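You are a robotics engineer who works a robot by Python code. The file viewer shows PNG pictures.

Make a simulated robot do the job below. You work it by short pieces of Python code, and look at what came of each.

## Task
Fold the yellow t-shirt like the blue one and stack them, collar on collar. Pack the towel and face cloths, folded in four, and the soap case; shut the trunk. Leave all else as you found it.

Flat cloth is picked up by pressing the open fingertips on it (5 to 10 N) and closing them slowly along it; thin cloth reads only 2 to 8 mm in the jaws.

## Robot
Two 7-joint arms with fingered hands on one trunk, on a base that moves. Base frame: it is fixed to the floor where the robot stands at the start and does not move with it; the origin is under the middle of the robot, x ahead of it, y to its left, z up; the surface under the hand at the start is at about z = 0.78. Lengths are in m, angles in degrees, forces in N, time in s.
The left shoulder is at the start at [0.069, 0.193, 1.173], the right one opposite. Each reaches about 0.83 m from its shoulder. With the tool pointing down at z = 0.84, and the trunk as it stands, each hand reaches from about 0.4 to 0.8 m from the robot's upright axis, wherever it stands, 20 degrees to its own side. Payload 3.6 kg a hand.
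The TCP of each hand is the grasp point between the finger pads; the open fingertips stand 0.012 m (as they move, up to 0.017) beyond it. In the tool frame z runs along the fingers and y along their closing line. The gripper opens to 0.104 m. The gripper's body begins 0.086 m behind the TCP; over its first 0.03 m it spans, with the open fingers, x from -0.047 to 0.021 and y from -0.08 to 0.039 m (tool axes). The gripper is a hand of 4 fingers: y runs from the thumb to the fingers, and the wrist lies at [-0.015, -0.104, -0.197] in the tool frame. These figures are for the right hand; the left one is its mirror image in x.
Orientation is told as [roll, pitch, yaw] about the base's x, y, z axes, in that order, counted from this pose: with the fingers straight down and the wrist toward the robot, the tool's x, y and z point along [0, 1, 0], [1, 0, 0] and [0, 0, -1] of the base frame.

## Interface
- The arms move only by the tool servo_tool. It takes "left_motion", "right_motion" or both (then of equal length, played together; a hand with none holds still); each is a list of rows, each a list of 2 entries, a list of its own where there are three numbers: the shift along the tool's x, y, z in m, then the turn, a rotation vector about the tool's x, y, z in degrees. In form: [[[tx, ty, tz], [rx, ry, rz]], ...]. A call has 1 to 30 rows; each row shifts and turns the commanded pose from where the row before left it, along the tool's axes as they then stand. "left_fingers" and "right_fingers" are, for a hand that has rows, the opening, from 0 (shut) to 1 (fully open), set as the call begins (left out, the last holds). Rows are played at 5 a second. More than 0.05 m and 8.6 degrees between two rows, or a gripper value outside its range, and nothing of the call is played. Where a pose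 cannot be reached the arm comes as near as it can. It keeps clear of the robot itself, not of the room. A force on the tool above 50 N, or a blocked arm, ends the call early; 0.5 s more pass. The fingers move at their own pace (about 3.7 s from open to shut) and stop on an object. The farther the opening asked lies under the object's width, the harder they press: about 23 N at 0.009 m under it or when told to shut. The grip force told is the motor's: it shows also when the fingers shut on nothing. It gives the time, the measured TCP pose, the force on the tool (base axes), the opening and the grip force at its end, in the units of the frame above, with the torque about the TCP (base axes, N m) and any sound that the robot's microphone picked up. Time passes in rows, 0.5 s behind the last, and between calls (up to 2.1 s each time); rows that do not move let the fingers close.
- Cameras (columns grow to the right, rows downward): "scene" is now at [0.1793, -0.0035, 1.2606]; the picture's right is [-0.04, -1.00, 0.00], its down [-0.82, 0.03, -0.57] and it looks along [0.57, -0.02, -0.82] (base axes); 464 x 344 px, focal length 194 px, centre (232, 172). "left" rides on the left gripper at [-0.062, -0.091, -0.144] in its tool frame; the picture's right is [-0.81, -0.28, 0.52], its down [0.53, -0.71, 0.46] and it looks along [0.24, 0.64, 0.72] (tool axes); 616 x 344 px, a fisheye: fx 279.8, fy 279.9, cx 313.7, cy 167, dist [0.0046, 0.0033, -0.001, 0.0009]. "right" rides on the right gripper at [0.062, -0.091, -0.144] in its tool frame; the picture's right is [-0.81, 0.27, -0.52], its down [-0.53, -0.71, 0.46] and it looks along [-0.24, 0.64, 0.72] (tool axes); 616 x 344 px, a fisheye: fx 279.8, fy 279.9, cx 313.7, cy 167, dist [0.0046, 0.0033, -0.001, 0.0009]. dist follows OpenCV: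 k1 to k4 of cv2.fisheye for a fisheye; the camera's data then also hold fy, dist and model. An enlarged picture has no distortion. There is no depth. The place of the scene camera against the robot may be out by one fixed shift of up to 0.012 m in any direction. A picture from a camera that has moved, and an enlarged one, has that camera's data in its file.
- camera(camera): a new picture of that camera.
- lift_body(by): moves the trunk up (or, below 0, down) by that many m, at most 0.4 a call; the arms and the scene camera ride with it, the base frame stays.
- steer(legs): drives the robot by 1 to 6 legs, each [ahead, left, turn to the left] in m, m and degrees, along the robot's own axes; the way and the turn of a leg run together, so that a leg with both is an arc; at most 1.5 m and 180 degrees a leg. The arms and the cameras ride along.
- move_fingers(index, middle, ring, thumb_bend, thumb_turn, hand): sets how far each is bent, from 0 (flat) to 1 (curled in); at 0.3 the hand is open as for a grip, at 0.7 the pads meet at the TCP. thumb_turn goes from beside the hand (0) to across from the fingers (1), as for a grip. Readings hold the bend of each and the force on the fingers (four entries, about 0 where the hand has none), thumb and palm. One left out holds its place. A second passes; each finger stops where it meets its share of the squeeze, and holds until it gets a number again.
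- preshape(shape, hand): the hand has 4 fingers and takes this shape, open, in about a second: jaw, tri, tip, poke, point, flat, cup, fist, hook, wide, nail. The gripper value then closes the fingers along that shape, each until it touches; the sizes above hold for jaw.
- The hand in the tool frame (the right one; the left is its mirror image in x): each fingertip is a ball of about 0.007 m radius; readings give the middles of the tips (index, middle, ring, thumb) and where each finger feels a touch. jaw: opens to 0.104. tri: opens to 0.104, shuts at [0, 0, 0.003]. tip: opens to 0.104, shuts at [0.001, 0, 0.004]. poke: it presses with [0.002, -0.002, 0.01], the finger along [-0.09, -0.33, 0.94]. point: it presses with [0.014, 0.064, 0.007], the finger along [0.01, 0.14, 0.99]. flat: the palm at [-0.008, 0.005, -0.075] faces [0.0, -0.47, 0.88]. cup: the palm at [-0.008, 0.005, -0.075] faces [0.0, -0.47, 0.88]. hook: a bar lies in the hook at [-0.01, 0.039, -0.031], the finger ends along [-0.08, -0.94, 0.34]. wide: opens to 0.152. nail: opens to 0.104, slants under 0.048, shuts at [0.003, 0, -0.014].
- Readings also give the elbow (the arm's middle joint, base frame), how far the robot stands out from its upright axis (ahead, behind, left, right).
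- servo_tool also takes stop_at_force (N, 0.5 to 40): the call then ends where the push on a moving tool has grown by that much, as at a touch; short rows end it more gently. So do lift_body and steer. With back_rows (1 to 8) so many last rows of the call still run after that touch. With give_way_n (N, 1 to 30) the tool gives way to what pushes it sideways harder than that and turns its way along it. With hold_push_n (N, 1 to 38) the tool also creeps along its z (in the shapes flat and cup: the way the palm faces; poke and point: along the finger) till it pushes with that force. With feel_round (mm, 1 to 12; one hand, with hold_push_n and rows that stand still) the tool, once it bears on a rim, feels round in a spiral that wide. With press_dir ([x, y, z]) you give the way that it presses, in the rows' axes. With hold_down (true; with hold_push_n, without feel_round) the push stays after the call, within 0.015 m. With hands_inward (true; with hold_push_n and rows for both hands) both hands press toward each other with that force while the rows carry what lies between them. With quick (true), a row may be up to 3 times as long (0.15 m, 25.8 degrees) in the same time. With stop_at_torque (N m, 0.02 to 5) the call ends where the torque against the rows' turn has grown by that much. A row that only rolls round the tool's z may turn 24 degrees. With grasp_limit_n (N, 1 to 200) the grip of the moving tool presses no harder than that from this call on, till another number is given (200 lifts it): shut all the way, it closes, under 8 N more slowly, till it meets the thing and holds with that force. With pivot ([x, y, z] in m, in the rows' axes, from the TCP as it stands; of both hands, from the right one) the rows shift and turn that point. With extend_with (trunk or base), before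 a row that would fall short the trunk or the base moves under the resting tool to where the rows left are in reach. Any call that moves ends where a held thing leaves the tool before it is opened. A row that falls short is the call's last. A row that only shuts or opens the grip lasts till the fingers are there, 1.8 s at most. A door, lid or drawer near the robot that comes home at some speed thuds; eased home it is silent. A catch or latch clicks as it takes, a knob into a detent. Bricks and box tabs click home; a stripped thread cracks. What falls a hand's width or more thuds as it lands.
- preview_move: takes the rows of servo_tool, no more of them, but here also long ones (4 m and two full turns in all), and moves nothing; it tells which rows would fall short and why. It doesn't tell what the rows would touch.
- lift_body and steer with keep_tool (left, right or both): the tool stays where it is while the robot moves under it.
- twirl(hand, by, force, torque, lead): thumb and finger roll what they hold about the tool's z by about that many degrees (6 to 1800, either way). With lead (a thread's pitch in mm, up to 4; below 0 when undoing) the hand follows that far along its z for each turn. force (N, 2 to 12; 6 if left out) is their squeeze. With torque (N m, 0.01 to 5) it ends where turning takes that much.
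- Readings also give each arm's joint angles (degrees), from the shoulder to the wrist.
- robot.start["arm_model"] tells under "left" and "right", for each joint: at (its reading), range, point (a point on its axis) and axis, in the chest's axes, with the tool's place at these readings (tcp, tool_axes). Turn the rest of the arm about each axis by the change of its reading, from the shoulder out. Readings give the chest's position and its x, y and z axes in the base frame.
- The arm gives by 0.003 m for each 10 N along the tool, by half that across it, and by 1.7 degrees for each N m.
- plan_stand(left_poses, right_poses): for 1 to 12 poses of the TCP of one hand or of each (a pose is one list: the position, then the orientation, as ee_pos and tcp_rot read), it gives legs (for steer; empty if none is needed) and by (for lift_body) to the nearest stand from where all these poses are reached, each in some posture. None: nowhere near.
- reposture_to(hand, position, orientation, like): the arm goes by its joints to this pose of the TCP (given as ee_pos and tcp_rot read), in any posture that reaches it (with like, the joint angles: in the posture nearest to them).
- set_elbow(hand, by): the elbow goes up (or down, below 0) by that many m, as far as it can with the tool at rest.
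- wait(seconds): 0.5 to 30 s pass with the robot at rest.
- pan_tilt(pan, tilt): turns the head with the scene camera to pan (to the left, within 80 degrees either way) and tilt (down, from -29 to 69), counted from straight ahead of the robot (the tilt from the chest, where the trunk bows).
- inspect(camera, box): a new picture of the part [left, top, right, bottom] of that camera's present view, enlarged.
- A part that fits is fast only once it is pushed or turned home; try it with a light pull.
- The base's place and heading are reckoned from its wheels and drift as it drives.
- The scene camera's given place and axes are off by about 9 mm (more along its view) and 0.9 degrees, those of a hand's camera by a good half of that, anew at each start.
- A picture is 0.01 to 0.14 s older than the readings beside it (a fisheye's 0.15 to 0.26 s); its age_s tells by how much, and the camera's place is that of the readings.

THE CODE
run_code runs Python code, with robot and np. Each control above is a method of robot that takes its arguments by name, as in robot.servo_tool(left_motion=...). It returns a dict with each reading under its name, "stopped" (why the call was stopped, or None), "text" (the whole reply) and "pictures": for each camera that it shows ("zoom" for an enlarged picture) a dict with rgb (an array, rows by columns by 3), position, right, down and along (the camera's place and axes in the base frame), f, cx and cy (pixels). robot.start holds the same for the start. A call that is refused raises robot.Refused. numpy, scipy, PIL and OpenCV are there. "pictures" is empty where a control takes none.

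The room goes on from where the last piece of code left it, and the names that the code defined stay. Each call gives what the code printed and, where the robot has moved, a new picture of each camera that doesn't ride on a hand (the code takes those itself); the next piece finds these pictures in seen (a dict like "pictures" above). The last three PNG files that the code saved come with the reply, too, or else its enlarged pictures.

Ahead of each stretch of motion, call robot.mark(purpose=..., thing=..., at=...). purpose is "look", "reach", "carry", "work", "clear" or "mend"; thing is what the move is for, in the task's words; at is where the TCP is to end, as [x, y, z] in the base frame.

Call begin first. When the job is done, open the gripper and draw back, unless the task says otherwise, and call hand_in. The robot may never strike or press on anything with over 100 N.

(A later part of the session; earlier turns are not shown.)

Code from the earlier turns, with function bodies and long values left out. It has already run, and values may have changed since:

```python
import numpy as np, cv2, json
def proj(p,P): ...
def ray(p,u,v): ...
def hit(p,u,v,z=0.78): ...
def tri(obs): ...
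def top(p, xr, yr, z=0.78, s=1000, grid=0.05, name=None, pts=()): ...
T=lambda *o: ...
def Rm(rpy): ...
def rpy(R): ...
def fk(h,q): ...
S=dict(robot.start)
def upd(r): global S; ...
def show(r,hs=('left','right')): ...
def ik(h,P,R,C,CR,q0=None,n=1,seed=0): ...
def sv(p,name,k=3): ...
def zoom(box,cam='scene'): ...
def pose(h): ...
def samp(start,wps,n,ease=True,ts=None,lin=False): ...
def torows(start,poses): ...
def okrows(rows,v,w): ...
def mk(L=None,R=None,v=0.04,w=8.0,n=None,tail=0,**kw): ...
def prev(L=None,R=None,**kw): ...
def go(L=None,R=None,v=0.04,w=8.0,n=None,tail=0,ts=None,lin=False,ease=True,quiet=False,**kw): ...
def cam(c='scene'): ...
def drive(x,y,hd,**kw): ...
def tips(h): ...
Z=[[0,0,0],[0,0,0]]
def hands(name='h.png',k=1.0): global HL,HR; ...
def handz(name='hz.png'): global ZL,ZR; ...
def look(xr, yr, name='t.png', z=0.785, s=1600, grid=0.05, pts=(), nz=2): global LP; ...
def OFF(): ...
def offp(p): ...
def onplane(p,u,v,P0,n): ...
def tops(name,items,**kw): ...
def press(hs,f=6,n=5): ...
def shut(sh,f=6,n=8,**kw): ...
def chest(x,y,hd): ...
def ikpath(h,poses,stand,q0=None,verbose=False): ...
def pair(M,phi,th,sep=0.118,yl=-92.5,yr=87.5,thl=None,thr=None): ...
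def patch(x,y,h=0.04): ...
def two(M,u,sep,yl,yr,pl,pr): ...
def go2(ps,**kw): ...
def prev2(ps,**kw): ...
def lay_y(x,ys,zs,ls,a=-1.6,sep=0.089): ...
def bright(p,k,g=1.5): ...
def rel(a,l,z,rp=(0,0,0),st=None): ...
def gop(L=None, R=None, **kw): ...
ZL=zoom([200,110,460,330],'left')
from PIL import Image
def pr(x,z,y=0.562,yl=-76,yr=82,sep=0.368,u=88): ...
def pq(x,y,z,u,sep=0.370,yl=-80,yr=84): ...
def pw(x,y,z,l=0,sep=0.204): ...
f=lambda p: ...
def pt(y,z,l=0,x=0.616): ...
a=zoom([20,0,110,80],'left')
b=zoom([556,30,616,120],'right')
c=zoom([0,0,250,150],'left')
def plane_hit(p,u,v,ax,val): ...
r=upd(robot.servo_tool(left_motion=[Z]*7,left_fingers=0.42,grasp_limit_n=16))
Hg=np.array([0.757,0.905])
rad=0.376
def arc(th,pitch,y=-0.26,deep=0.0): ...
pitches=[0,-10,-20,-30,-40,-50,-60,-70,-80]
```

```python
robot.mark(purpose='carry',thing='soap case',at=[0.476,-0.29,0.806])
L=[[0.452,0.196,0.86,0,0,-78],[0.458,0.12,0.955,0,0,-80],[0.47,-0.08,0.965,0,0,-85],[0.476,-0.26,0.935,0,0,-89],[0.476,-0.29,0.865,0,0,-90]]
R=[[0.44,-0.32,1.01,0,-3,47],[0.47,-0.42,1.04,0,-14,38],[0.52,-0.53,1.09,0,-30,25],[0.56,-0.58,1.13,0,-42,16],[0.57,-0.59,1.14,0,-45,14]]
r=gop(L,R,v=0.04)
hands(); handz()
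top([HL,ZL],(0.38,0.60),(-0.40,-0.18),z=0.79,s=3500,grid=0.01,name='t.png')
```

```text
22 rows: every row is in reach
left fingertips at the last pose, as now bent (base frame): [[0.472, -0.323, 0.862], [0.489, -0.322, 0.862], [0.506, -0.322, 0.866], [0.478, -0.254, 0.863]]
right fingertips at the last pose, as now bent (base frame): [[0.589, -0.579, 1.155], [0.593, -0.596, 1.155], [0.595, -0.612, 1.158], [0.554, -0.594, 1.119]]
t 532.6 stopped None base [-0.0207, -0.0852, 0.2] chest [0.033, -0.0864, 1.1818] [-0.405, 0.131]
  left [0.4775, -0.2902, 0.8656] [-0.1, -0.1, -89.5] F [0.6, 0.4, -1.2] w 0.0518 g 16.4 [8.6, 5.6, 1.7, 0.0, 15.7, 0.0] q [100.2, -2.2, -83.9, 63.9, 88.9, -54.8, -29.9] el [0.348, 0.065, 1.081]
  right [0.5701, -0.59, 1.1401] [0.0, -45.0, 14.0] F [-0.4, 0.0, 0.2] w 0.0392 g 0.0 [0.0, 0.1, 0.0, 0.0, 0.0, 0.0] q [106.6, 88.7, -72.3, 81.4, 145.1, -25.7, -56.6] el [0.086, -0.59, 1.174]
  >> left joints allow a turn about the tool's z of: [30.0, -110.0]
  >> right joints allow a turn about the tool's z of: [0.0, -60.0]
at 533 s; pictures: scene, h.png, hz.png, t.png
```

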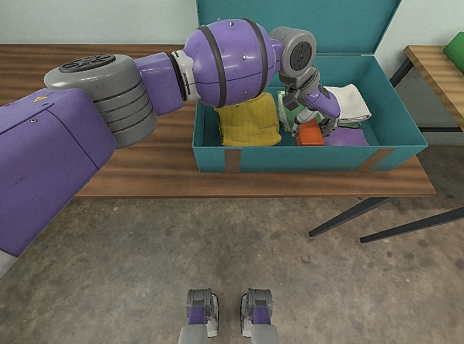

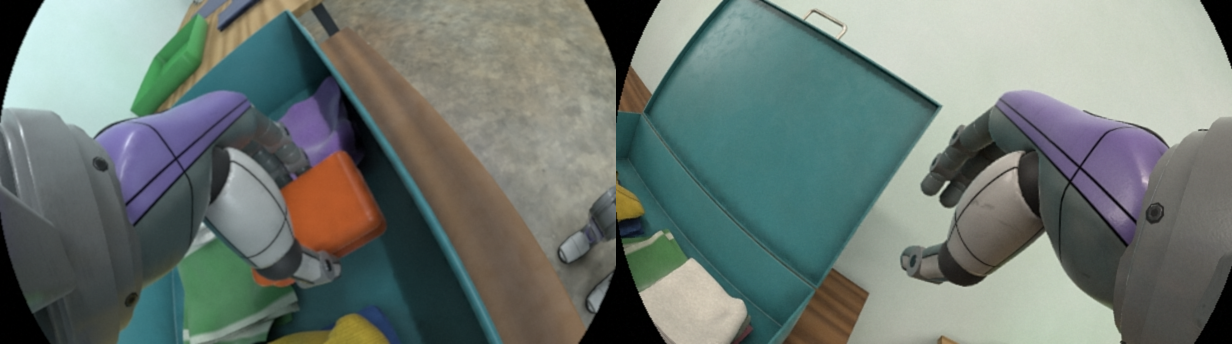

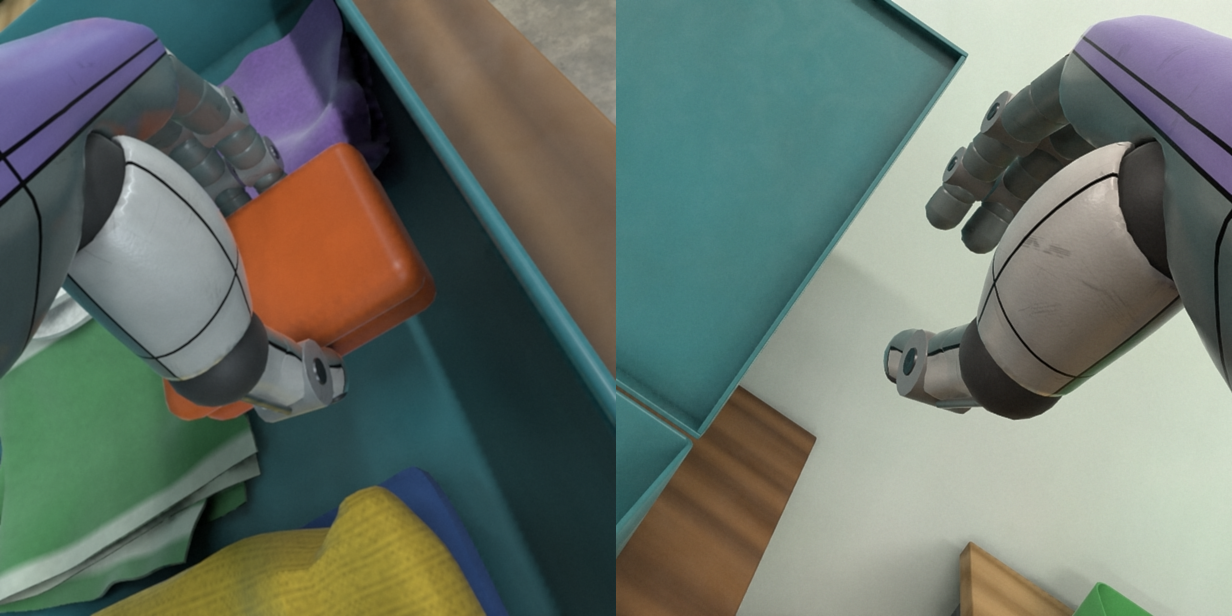

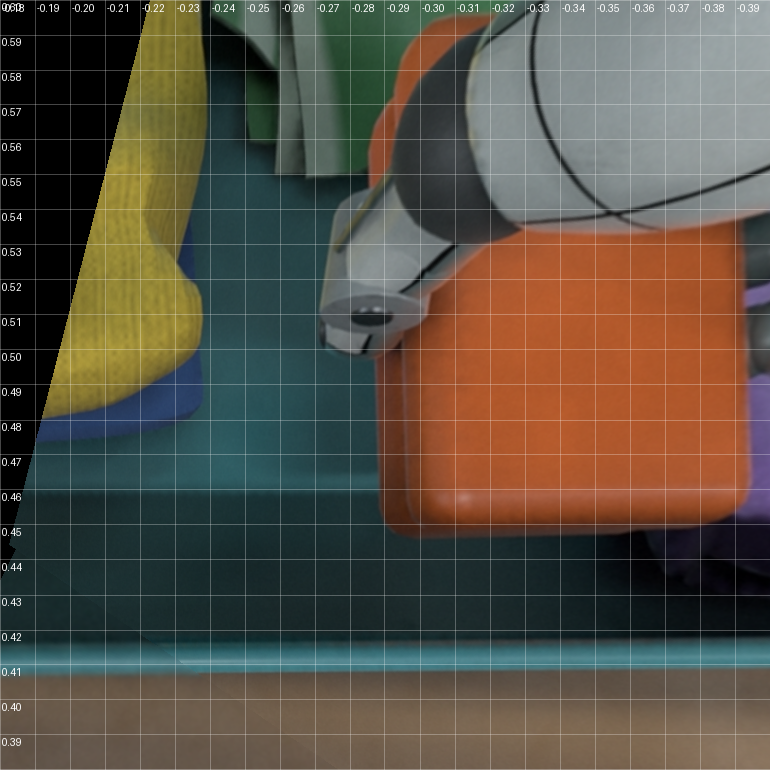

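```python
r=gop([[0.479,-0.293,0.815,0,0,-90]],None,v=0.018,quiet=True)
r=go([[0.479,-0.293,0.799,0,0,-90]],None,n=7,lin=True,ease=False,stop_at_force=2.5)
print(r['text'][:300])
```

```text
4 rows: every row is in reach
left fingertips at the last pose, as now bent (base frame): [[0.473, -0.325, 0.811], [0.49, -0.325, 0.811], [0.506, -0.325, 0.816], [0.48, -0.257, 0.812]]
t 535.5 stopped stopped in row 6 (left hand): the force on the tool changed by as much as was asked; the commanded pose now lies on the row's line, as far along as the tool got base [-0.0207, -0.0851, 0.2] chest [0.0328, -0.0864, 1.1818] [-0.406, 0.131]
  left [0.4796, -0.2935, 0.8055] [0.0, 0.1, -90.1] F [0.5, 0.7, 0.1] w 0.0518 g 16.0 [8.5, 5.6, 1.9, 0.0, 15.9, 0.1] q [93.9, -5.8, -84.2, 54.7, 87.8, -51.7, -38.1] el [0.333, 0.046, 1.051]
  >> left joints allow a turn about the tool's z of: [20.0, -110.0]
  >> stopped in row 6 (left hand): the force on the tool changed by as much as was asked; the commanded pose now lies on the row's line, as far along as the tool got
time_s: 535.5
left_ee_pos: [0.4796, -0.2935, 0.8055]
left_tcp_rot: [0.0, 0.1, -90.1]
left_wrist_force: [0.5, 0.7, 0.1]
left_ft_torque: [-0.1, 0.1, 0.0]
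left_gripper_width: 0.0518
left_finger_force: 16.0
left_shape: jaw
left_bend: [0.51, 0.51, 0.51, 0.5, 1.0]
left_finger forces: [8.5, 5.6, 1.9, 0.0,
at 535 s; pictures: scene
```

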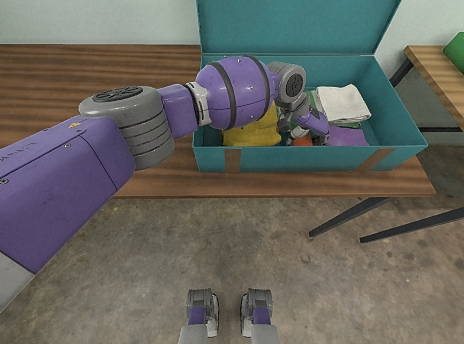

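```python
g=zoom([170,0,260,60],'right'); sv(g,'g.png',1); k_=zoom([170,230,270,320],'right'); 
robot.mark(purpose='clear',thing='soap case',at=[0.42,0.20,1.0])
r=upd(robot.servo_tool(left_motion=[Z]*3,left_fingers=0.67))
r=gop([[0.479,-0.293,0.86,0,0,-90],[0.475,-0.25,0.94,0,0,-88],[0.45,-0.02,0.99,0,0,-72],[0.43,0.20,0.99,0,0,-50]],None,v=0.04)
look((0.36,0.80),(-0.58,0.04),z=0.82,s=2200,grid=0.02,name='t.png'); hands()
```

```text
22 rows: every row is in reach
left fingertips at the last pose, as now bent (base frame): [[0.454, 0.164, 0.986], [0.467, 0.175, 0.986], [0.48, 0.186, 0.99], [0.404, 0.233, 0.987]]
t 541.8 stopped None base [-0.0207, -0.0851, 0.2] chest [0.0328, -0.0863, 1.1816] [-0.406, 0.131]
  left [0.431, 0.2003, 0.9905] [-0.2, -0.1, -50.3] F [0.7, 0.5, -0.2] w 0.07 g 0.1 [0.1, 0.0, 0.0, 0.1, 0.0, 0.0] q [101.0, 83.3, -69.1, 114.4, 103.6, -59.9, -22.6] el [0.115, 0.413, 1.164]
  >> left joints allow a turn about the tool's z of: [160.0, -170.0]
at 542 s; pictures: scene, g.png, t.png, h.png
```

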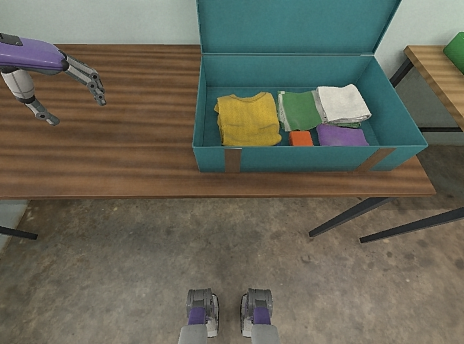

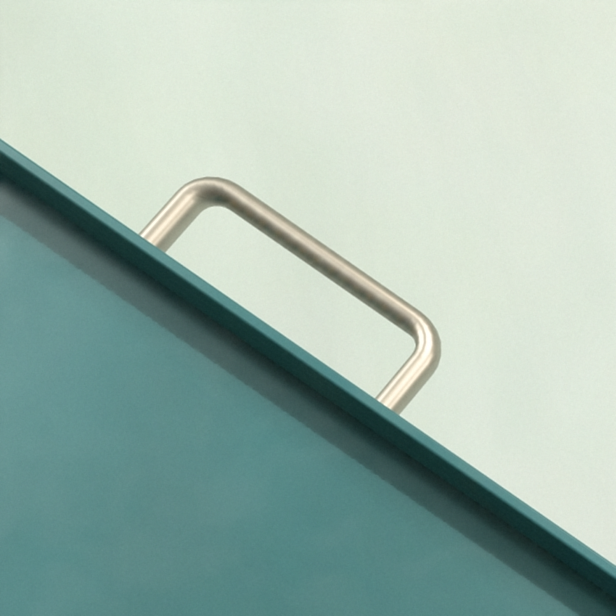

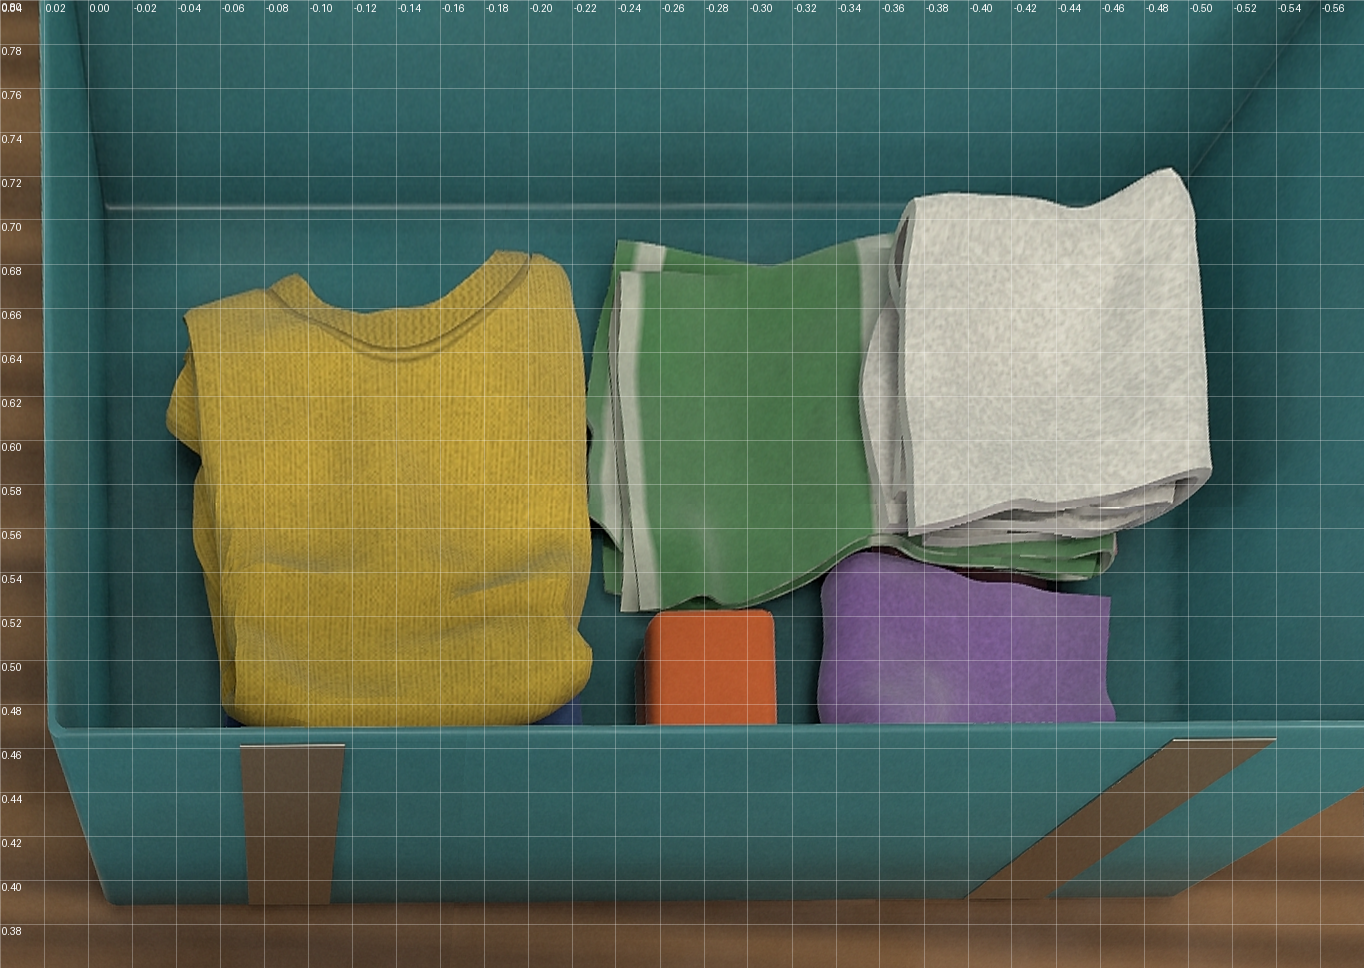

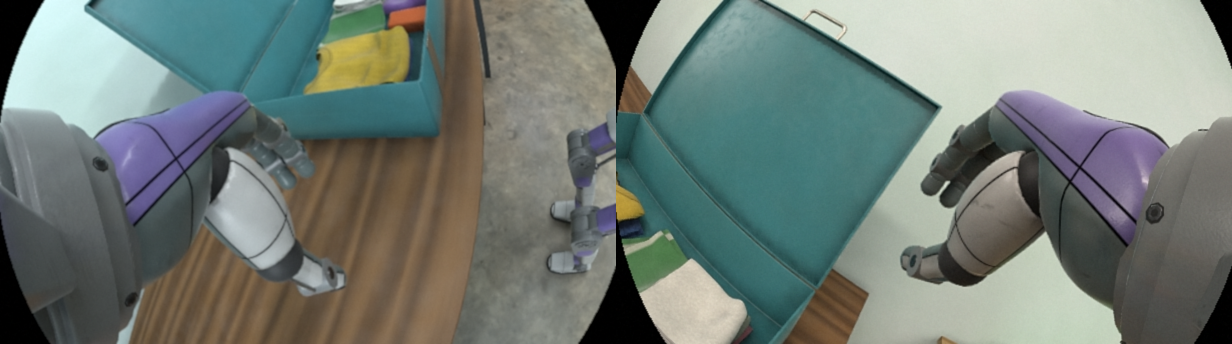

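```python
print(tri([(a,202,497),(b,507,482),(g,210,188)])); print(tri([(a,262,469),(b,612,563),(g,427,338)]))
s1=zoom([305,75,385,135]); s2=zoom([20,240,160,344],'right')
f=lambda p: np.array(Image.fromarray(p['rgb']).resize((int(p['rgb'].shape[1]*616/p['rgb'].shape[0]),616)))
Image.fromarray(np.hstack([f(s1),f(s2)])).save('ab.png'); sv(k_,'k.png',1)
Image.fromarray(c['rgb'][300:500,480:616]).resize((680,1000),Image.BICUBIC).save('c2.png')
```

```text
(array([ 0.8403, -0.2271,  1.2699]), [np.float64(0.00432441655716178), np.float64(0.002558179337035918), np.float64(0.0035324312040805822)])
(array([ 0.8467, -0.3075,  1.2703]), [np.float64(0.004729043998301838), np.float64(0.003327422377536907), np.float64(0.004077016582339046)])
at 542 s; pictures: ab.png, k.png, c2.png
```

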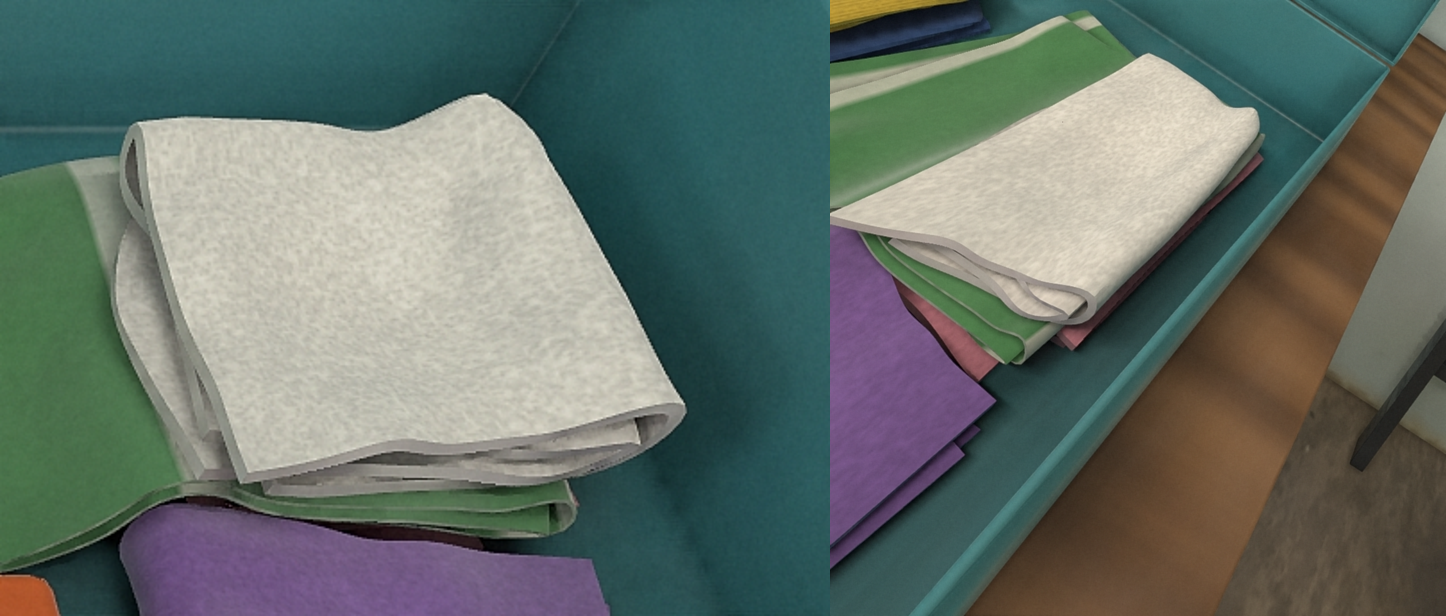

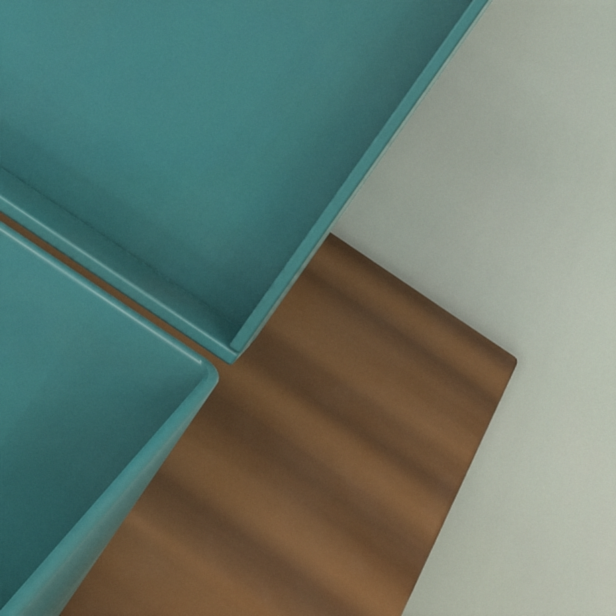

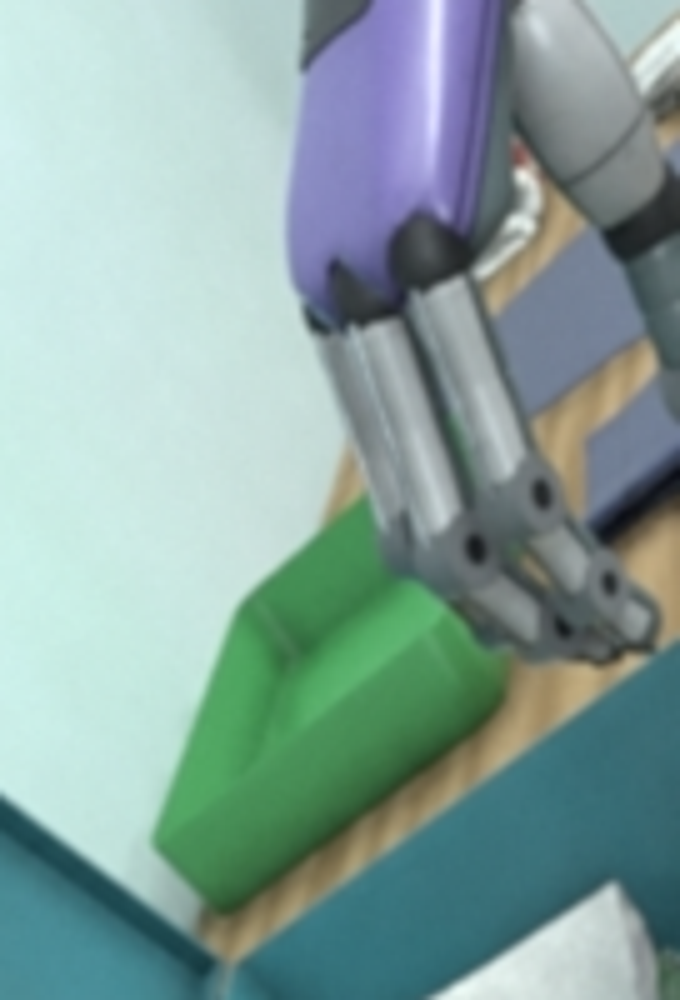

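```python
s1['position']=np.asarray(s1['position'])+OFF()
print('white peak',tri([(s1,485/1.791,95/1.791),(s2,420,108)])); print('white near corner',tri([(s1,245/1.791,475/1.791),(s2,2,215)]))
robot.mark(purpose='look',thing='trunk lid',at=[0.57,-0.59,1.14])
r=upd(robot.pan_tilt(pan=-28,tilt=18))
p=cam(); 
uv,_=proj(p,np.array([[0.845,-0.268,1.27],[0.75,-0.53,0.90],[0.7,-1.3,0.8]])); print(uv)
u,v=uv[0]; hz_=zoom([u-30,v-22,u+30,v+22]); sv(hz_,'hz.png',2)
u,v=uv[1]; hg_=zoom([u-30,v-22,u+30,v+22]); sv(hg_,'hg.png',2)
t2=zoom([290,130,464,290]); sv(t2,'t2.png',2)
```

```text
white peak (array([ 0.6743, -0.4561,  0.8592]), [np.float64(0.0014212592412203467), np.float64(0.0014212592412200138)])
white near corner (array([ 0.5427, -0.363 ,  0.8385]), [np.float64(0.00012256883203058577), np.float64(0.00012256883203057365)])
[[170.5043 127.4132]
 [250.3156 219.6647]
 [366.5267 204.9326]]
at 543 s; pictures: scene, hz.png, hg.png, t2.png
```

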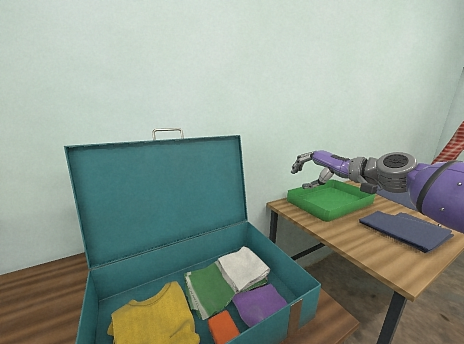

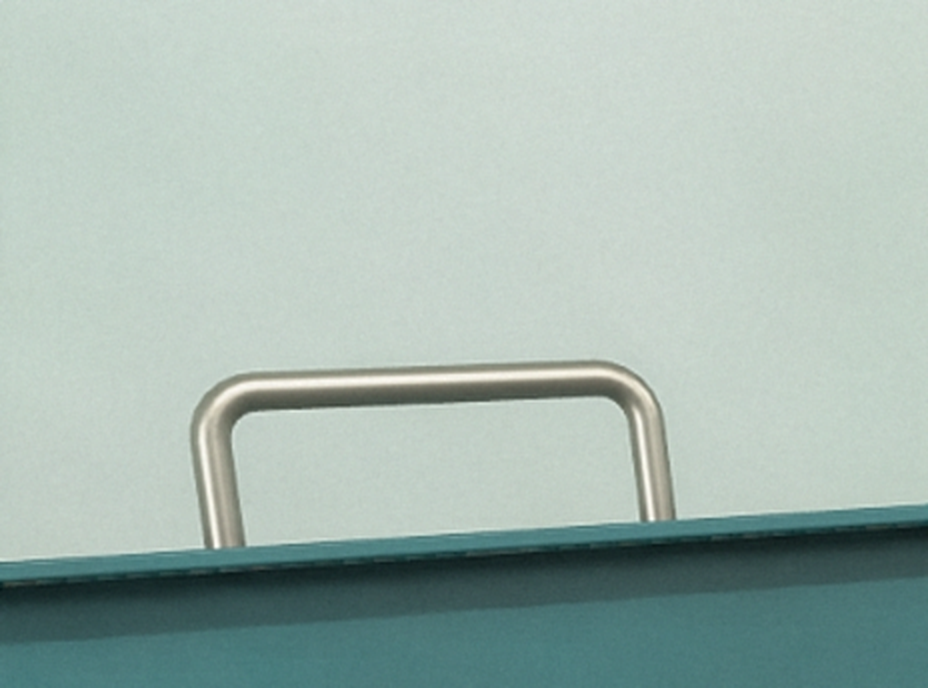

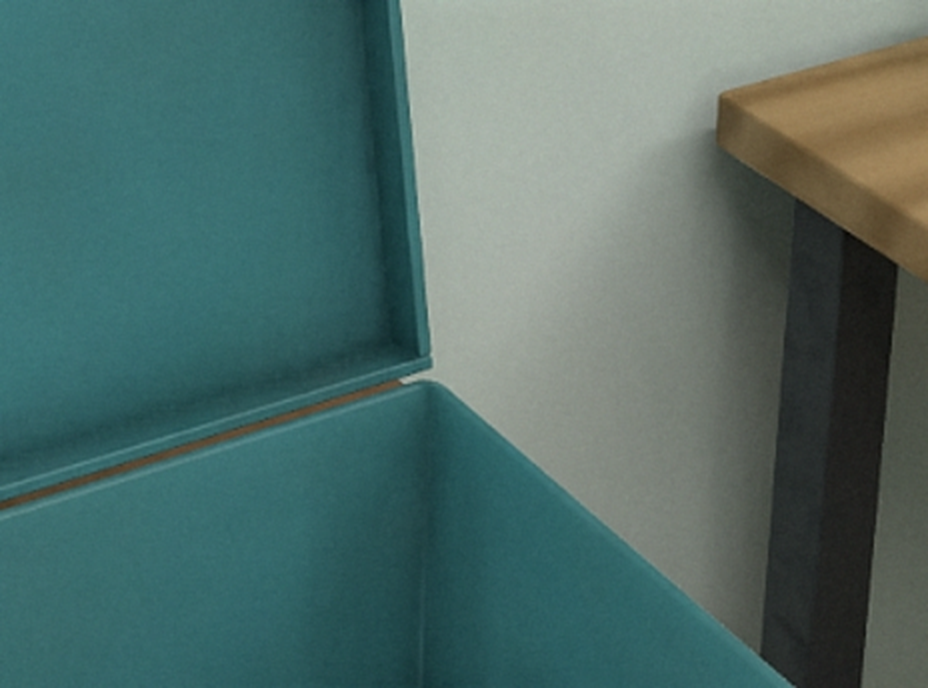

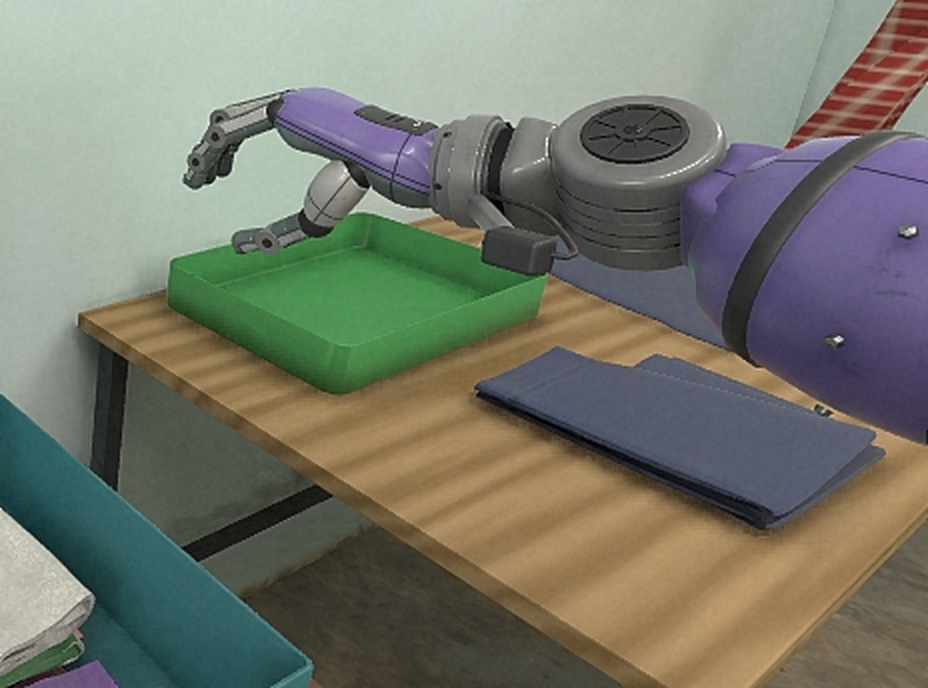

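```python
for q_ in (hz_,hg_): q_['position']=np.asarray(q_['position'])+OFF()
print('lid corner',tri([(k_,234,360),(hg_,431/2,366/2)])); print('box corner',tri([(k_,213,370),(hg_,433/2,382/2)]))
print('bar L',tri([(g,210,188),(hz_,219/2,401/2)])); print('bar R',tri([(g,427,338),(hz_,635/2,388/2)]))
bar=np.array([0.8435,-0.259,1.270]); P=-64
zt=np.array([np.sin(np.radians(-P)),0,-np.cos(np.radians(-P))]); yt=np.array([np.cos(np.radians(-P)),0,np.sin(np.radians(-P))])
pre=bar-0.055*zt+0.004*yt
robot.mark(purpose='reach',thing='trunk lid',at=list(map(float,bar)))
R=[[0.66,-0.43,1.25,0,-56,6],list(pre)+[0,P,0]]
r=prev(None,R+[list(bar+0.002*zt)+[0,P,0]])
```

```text
lid corner (array([ 0.7726, -0.5314,  0.8941]), [np.float64(0.0008552741496018261), np.float64(0.0008552741496019197)])
box corner (array([ 0.7667, -0.5285,  0.8929]), [np.float64(0.00039355241405084865), np.float64(0.0003935524140505257)])
bar L (array([ 0.8432, -0.2207,  1.2703]), [np.float64(0.0035452685421668633), np.float64(0.0035452685421672276)])
bar R (array([ 0.8433, -0.3048,  1.2692]), [np.float64(0.0039939059801680984), np.float64(0.003993905980167839)])
19 rows: every row is in reach
right fingertips at the last pose, as now bent (base frame): [[0.86, -0.253, 1.29], [0.86, -0.27, 1.29], [0.857, -0.286, 1.292], [0.836, -0.259, 1.243]]
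at 543 s; pictures: scene
```

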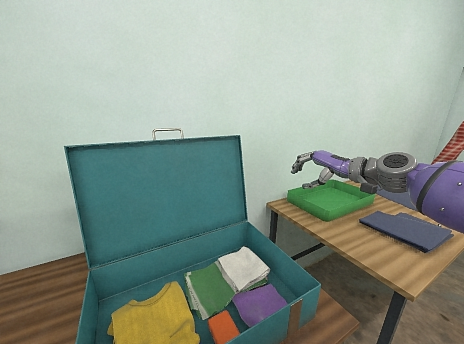

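```python
m1=zoom([200,50,280,130],'left'); m2=zoom([380,50,480,150],'left'); m3=zoom([60,0,140,60],'left')
Image.fromarray(np.hstack([m1['rgb'],m2['rgb'],m3['rgb']])).save('ab.png'); print(m1['position'])
```

```text
[0.3255 0.2307 1.1333]
at 543 s; pictures: ab.png
```

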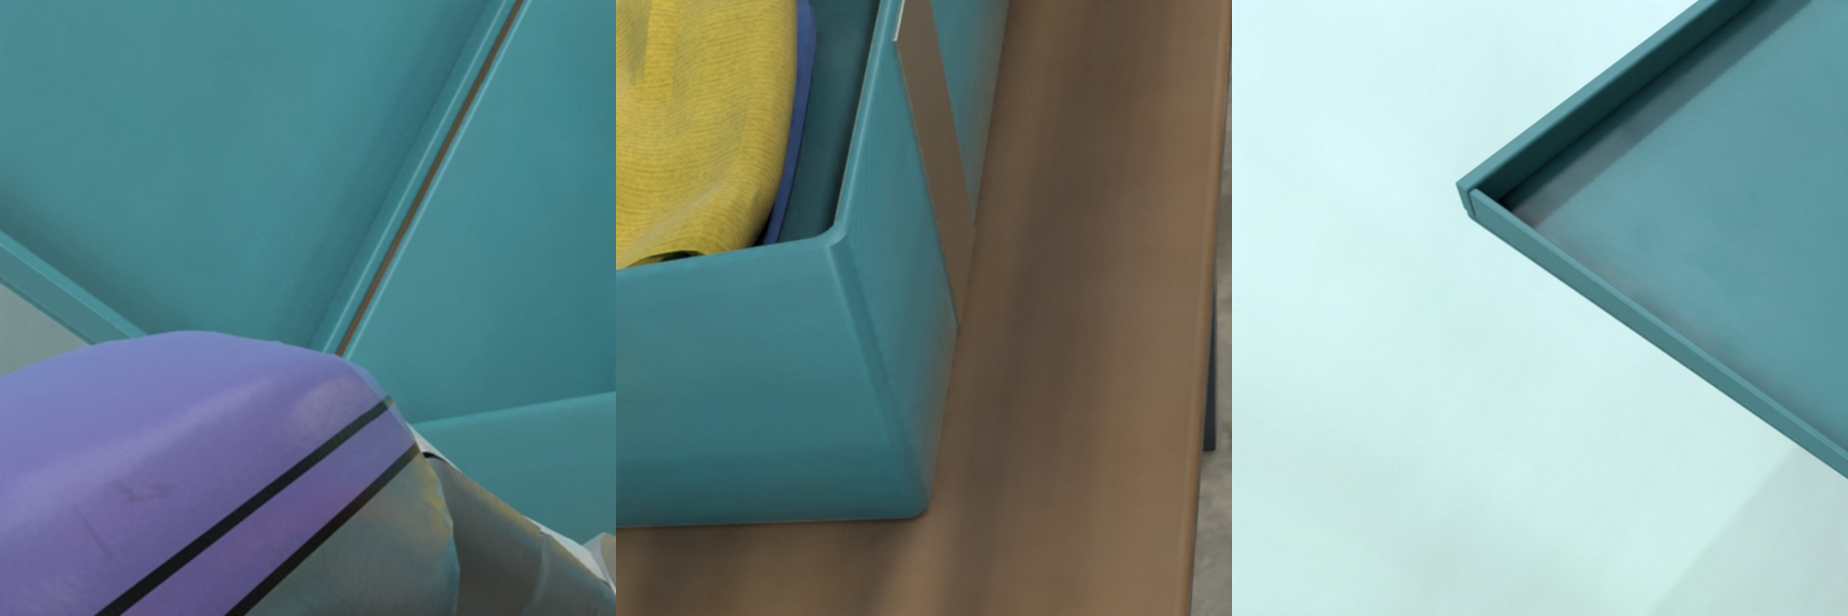

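```python
c0=hit(m2,311,519,0.781); print('foot',c0)
y0=c0[1]
print('rim front',plane_hit(m2,226,237,1,y0)); print('hinge',plane_hit(m1,294,445,1,y0-0.002)); print('lid top inner',plane_hit(m3,235,196,1,y0),'outer',plane_hit(m3,238,216,1,y0),plane_hit(m3,226,184,1,y0))
print('foot back', hit(m2,0,526,0.781))
```

```text
foot [0.4088 0.0016 0.781 ]
rim front [0.4086 0.0016 0.9011]
hinge [ 0.7577 -0.0004  0.8962]
lid top inner [0.8265 0.0016 1.2328] outer [0.8401 0.0016 1.2315] [0.8228 0.0016 1.2354]
foot back [0.5077 0.0012 0.781 ]
at 543 s; pictures: none, as the robot has not moved
```

```python
r=gop(None,R,v=0.035,right_fingers=0.28)
z1=zoom([190,110,390,310],'right'); p=cam(); uv,_=proj(p,np.array([bar])); u,v=uv[0]; z2=zoom([u-30,v-22,u+30,v+22]); z2['position']=np.asarray(z2['position'])+OFF()
uv,_=proj(z1,np.array([[0.8435,-0.225,1.27],[0.8435,-0.306,1.27]])); print(uv)
sv(z1,'z1.png',1); sv(z2,'z2.png',2); print(tips('right'))
```

```text
16 rows: every row is in reach
right fingertips at the last pose, as now bent (base frame): [[0.811, -0.253, 1.319], [0.811, -0.27, 1.319], [0.807, -0.286, 1.321], [0.787, -0.259, 1.272]]
t 547.0 stopped None base [-0.0207, -0.0851, 0.2] chest [0.0329, -0.0863, 1.1818] [-0.406, 0.131]
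  right [0.7959, -0.2584, 1.2973] [0.3, -63.9, -0.1] F [-0.5, 0.1, 0.4] w 0.029 g 0.0 [0.0, 0.1, 0.1, 0.0, 0.1, 0.1] q [115.4, 27.4, -60.2, 65.9, 2.4, -35.6, 61.9] el [0.339, -0.4, 1.175]
  >> right joints allow a turn about the tool's z of: [80.0, -30.0]
[[189.6089 324.4293]
 [422.4127 451.9409]]
[[ 0.8088 -0.253   1.3147]
 [ 0.8095 -0.2688  1.3155]
 [ 0.8051 -0.2857  1.3169]
 [ 0.7882 -0.2582  1.2767]]
at 547 s; pictures: scene, z1.png, z2.png
```

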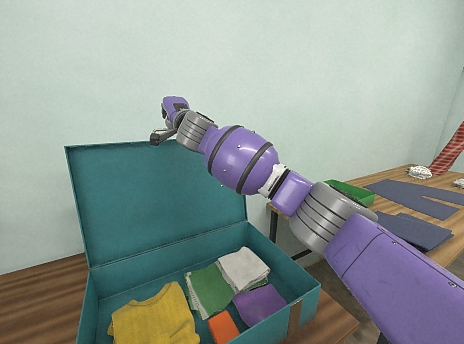

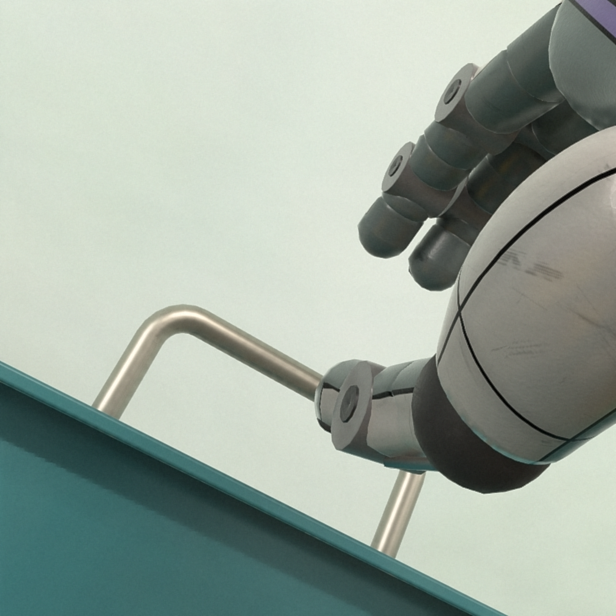

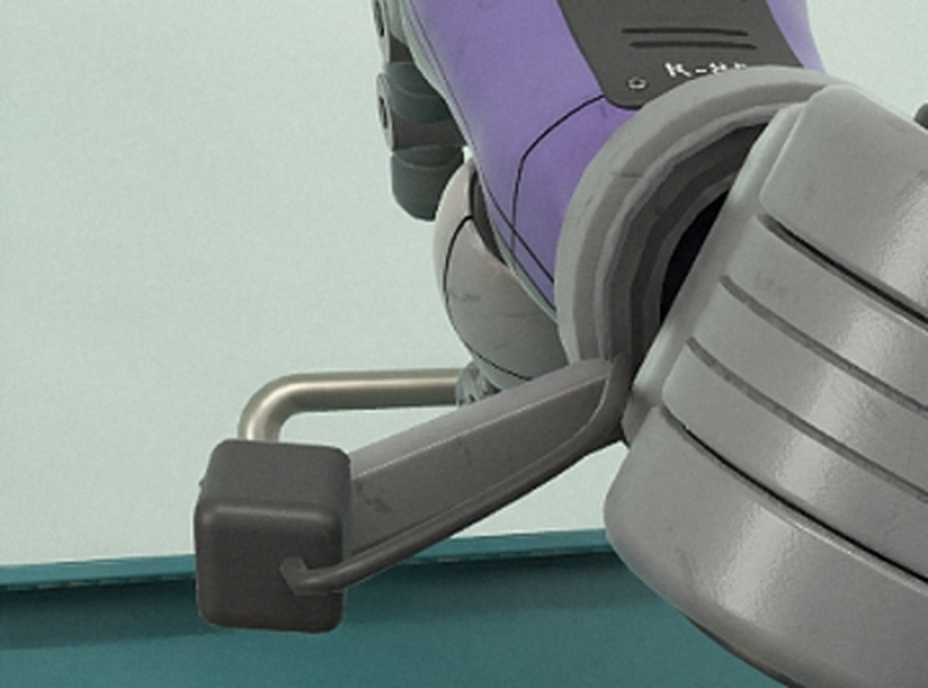

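```python
print(tri([(z1,176,318),(g,210,188)])); print(tri([(z1,176,318),(g,210,188),(hz_,219/2,401/2)])); print(tri([(z1,176,318),(b,507,482),(g,210,188)]))
# bar mid line seen in z1, against the plane x=0.8435
print(plane_hit(z1,290,372,0,0.8435), plane_hit(z1,200,320,0,0.8435), 'lid edge', plane_hit(z1,250,488,0,0.826))
```

```text
(array([ 0.8432, -0.2214,  1.2717]), [np.float64(0.0019715799945472256), np.float64(0.001971579994547614)])
(array([ 0.843 , -0.2208,  1.2701]), [np.float64(0.0003119493197545069), np.float64(0.003677851986295905), np.float64(0.0034159735504836236)])
(array([ 0.8423, -0.2244,  1.2716]), [np.float64(0.004011010381060059), np.float64(0.004559365726437), np.float64(0.0020948063513044953)])
[ 0.8435 -0.2571  1.2718] [ 0.8435 -0.2269  1.2724] lid edge [ 0.826  -0.2579  1.2426]
at 547 s; pictures: none, as the robot has not moved
```

```python
bar=np.array([0.843,-0.257,1.2715])
r=gop(None,[list(bar+0.001*zt+0.0035*yt)+[0,P,0]],v=0.015,quiet=True); print(r['stopped'],S['right_wrist_force'])
r=upd(robot.servo_tool(right_motion=[[[0,-0.0012,0],[0,0,0]]]*3+[Z]*3,right_fingers=0,grasp_limit_n=16)); show(r,['right']); print(S['right_fingertips'])
z1=zoom([190,110,390,310],'right'); sv(z1,'z1.png',1)
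```

```text
5 rows: every row is in reach
right fingertips at the last pose, as now bent (base frame): [[0.859, -0.252, 1.292], [0.859, -0.269, 1.293], [0.855, -0.285, 1.294], [0.839, -0.258, 1.253]]
None [-0.4, -0.5, 0.5]
t 550.2 stopped None base [-0.0207, -0.0851, 0.2] chest [0.0319, -0.0863, 1.1818] [-0.406, 0.131]
  right [0.8421, -0.258, 1.2742] [-0.3, -64.4, 0.0] F [-5.1, -0.8, 3.3] w 0.0024 g 13.7 [8.8, 3.2, 1.4, 0.0, 14.1, 0.1] q [115.6, 17.6, -57.5, 44.8, -6.0, -23.2, 64.5] el [0.356, -0.35, 1.177]
  >> right joints allow a turn about the tool's z of: [50.0, -20.0]
[[0.0071, 0.0088, 0.0046], [-0.0105, 0.0091, 0.0026], [-0.0266, 0.0066, -0.0001], [-0.0002, -0.005, 0.0022]]
at 550 s; pictures: scene, z1.png
```

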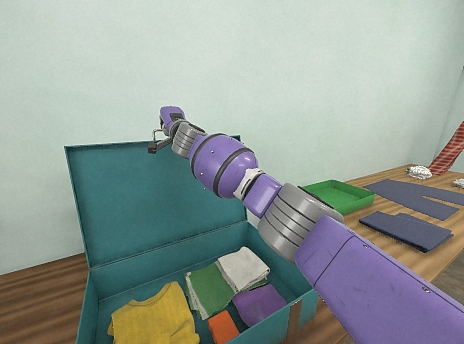

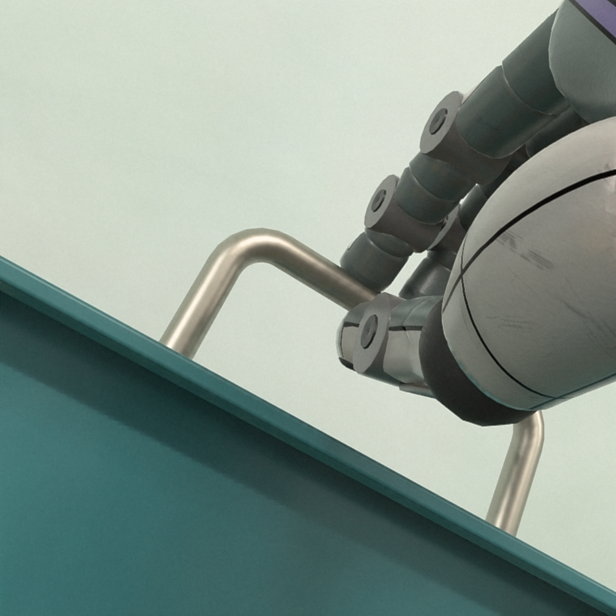

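```python
print(plane_hit(z1,320,273,2,1.2715))
for x in (0.843,0.848,0.853):
    print(x, plane_hit(z1,320,273,0,x), plane_hit(z1,248,240,0,x))
print(tri([(z1,248,240),(g,210,188)]))
T=tips('right'); uv,_=proj(z1,T); print(T,uv)
z3=zoom([270,180,340,250],'right'); uv,_=proj(z3,T); print(uv); sv(z3,'z3.png',1)
# left camera view along the bar
uv,_=proj(cam('left'),np.array([bar])); print(uv)
```

```text
[ 0.832  -0.2355  1.2715]
0.843 [ 0.843  -0.2383  1.2727] [ 0.843  -0.2199  1.2707]
0.848 [ 0.848  -0.2396  1.2732] [ 0.848  -0.2206  1.2712]
0.853 [ 0.853  -0.2409  1.2738] [ 0.853  -0.2214  1.2717]
(array([ 0.8451, -0.2204,  1.2724]), [np.float64(0.0015270981852858938), np.float64(0.001527098185285519)])
[[ 0.8501 -0.2509  1.2801]
 [ 0.8483 -0.2685  1.2813]
 [ 0.8447 -0.2846  1.2803]
 [ 0.8419 -0.2582  1.2687]] [[369.3336 271.2437]
 [430.4229 302.2046]
 [484.6182 338.0029]
 [382.6411 329.8974]]
[[325.4628 227.3646]
 [514.4802 323.1611]
 [682.1667 433.9253]
 [366.6378 408.8459]]
[[157.1085 -75.0866]]
at 550 s; pictures: z3.png
```

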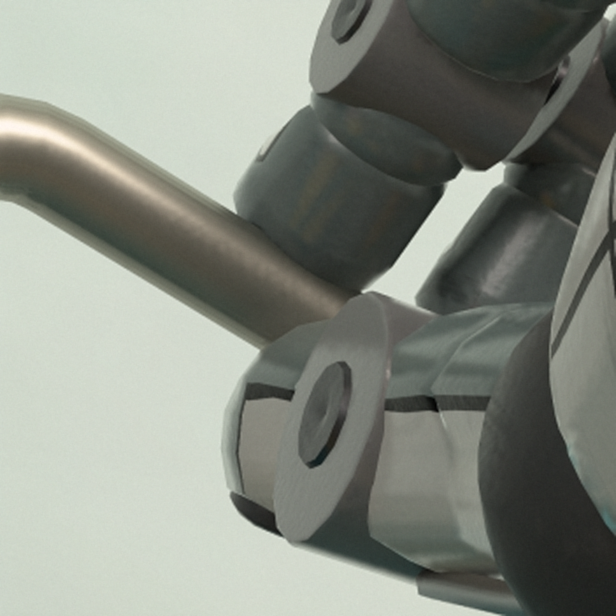

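```python
robot.mark(purpose='mend',thing='trunk lid',at=[0.849,-0.257,1.27])
r=upd(robot.servo_tool(right_motion=[Z,[[0,0.0008,0.002],[0,0,0]],[[0,0.0007,0.0025],[0,0,0]]],right_fingers=0.17)); show(r,['right'])
r=upd(robot.servo_tool(right_motion=[Z]*4,right_fingers=0,grasp_limit_n=16)); show(r,['right']); print(S['right_fingertips'])
z3=zoom([270,180,340,250],'right'); T=tips('right'); uv,_=proj(z3,T); print(uv); sv(z3,'z3.png',1)
```

```text
t 552.5 stopped None base [-0.0207, -0.0851, 0.2] chest [0.0328, -0.0864, 1.1818] [-0.406, 0.131]
  right [0.8487, -0.2583, 1.2705] [-0.2, -64.2, -0.1] F [-0.1, -0.5, 0.0] w 0.0189 g 0.0 [0.1, 0.0, 0.0, 0.0, 0.1, 0.1] q [116.1, 16.1, -57.1, 41.2, -6.9, -21.2, 64.8] el [0.357, -0.342, 1.179]
  >> right joints allow a turn about the tool's z of: [40.0, -20.0]
t 555.3 stopped None base [-0.0207, -0.0852, 0.2] chest [0.0336, -0.0867, 1.1817] [-0.406, 0.131]
  right [0.8486, -0.2581, 1.2699] [-0.1, -64.2, -0.3] F [-1.3, -1.1, -1.8] w 0.0014 g 15.9 [0.0, 0.0, 0.0, 0.0, 12.9, 0.1] q [115.9, 16.3, -56.9, 41.9, -7.0, -21.7, 64.8] el [0.357, -0.343, 1.178]
  >> right joints allow a turn about the tool's z of: [50.0, -20.0]
[[0.0059, 0.0023, 0.0026], [-0.0115, 0.0027, 0.0021], [-0.0265, 0.0081, -0.0008], [0.0001, -0.0056, 0.0014]]
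[[326.0416 292.9576]
 [508.3366 393.9393]
 [689.3526 415.2894]
 [365.9629 410.6091]]
at 555 s; pictures: scene, z3.png
```

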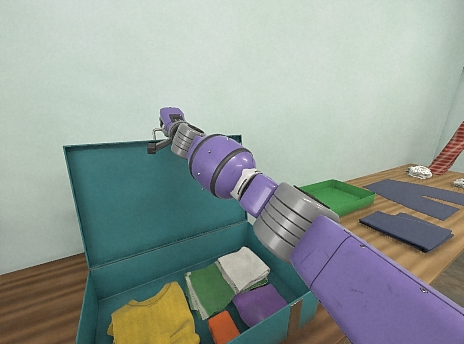

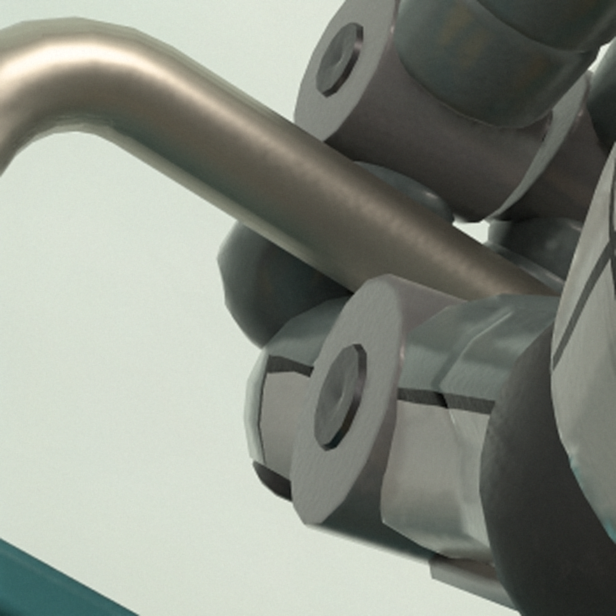

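```python
Hg=np.array([0.754,0.902])
def lid(th,dx=0,dz=0,y=-0.258,deep=0.012,pitch=None):
    t=np.radians(th); pch=-88+24*th/102.6 if pitch is None else pitch; p=np.radians(-pch); rr=0.380+0.0025*th/102.6
    return [Hg[0]-rr*np.cos(t)+deep*np.sin(p)+dx,y,Hg[1]+rr*np.sin(t)-deep*np.cos(p)+dz,0,pch,0]
print(np.round(lid(102.6),4),pose('right'))
robot.mark(purpose='work',thing='trunk lid',at=[0.386,-0.258,0.913])
R=[lid(t) for t in (96,88,80,72,64)]
r=gop(None,R,v=0.02); print(S['right_fingertips'], r['text'].count('sound'))
z3=zoom([230,150,370,290],'right'); sv(z3,'z3.png',1)
```

```text
[  0.8482  -0.258    1.27     0.     -64.       0.    ] [  0.8486  -0.2581   1.2699  -0.1    -64.2     -0.3   ]
17 rows: every row is in reach
right fingertips at the last pose, as now bent (base frame): [[0.602, -0.253, 1.245], [0.601, -0.27, 1.245], [0.6, -0.286, 1.251], [0.598, -0.259, 1.238]]
t 559.3 stopped None base [-0.0207, -0.0851, 0.2] chest [0.0346, -0.0869, 1.1826] [-0.406, 0.131]
  right [0.6002, -0.2596, 1.2429] [-0.2, -72.6, 0.4] F [5.3, -2.8, -13.6] w 0.0007 g 15.9 [0.0, 0.1, 0.0, 0.1, 18.1, 0.1] q [89.8, 50.9, -50.4, 124.9, -15.4, -61.5, 73.1] el [0.248, -0.507, 1.09]
  >> right joints allow a turn about the tool's z of: [130.0, -70.0]
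[[0.0058, 0.0022, 0.0017], [-0.0104, 0.0018, 0.0007], [-0.0265, 0.0081, -0.0008], [-0.0005, -0.0075, 0.0019]] 0
at 559 s; pictures: scene, z3.png
```

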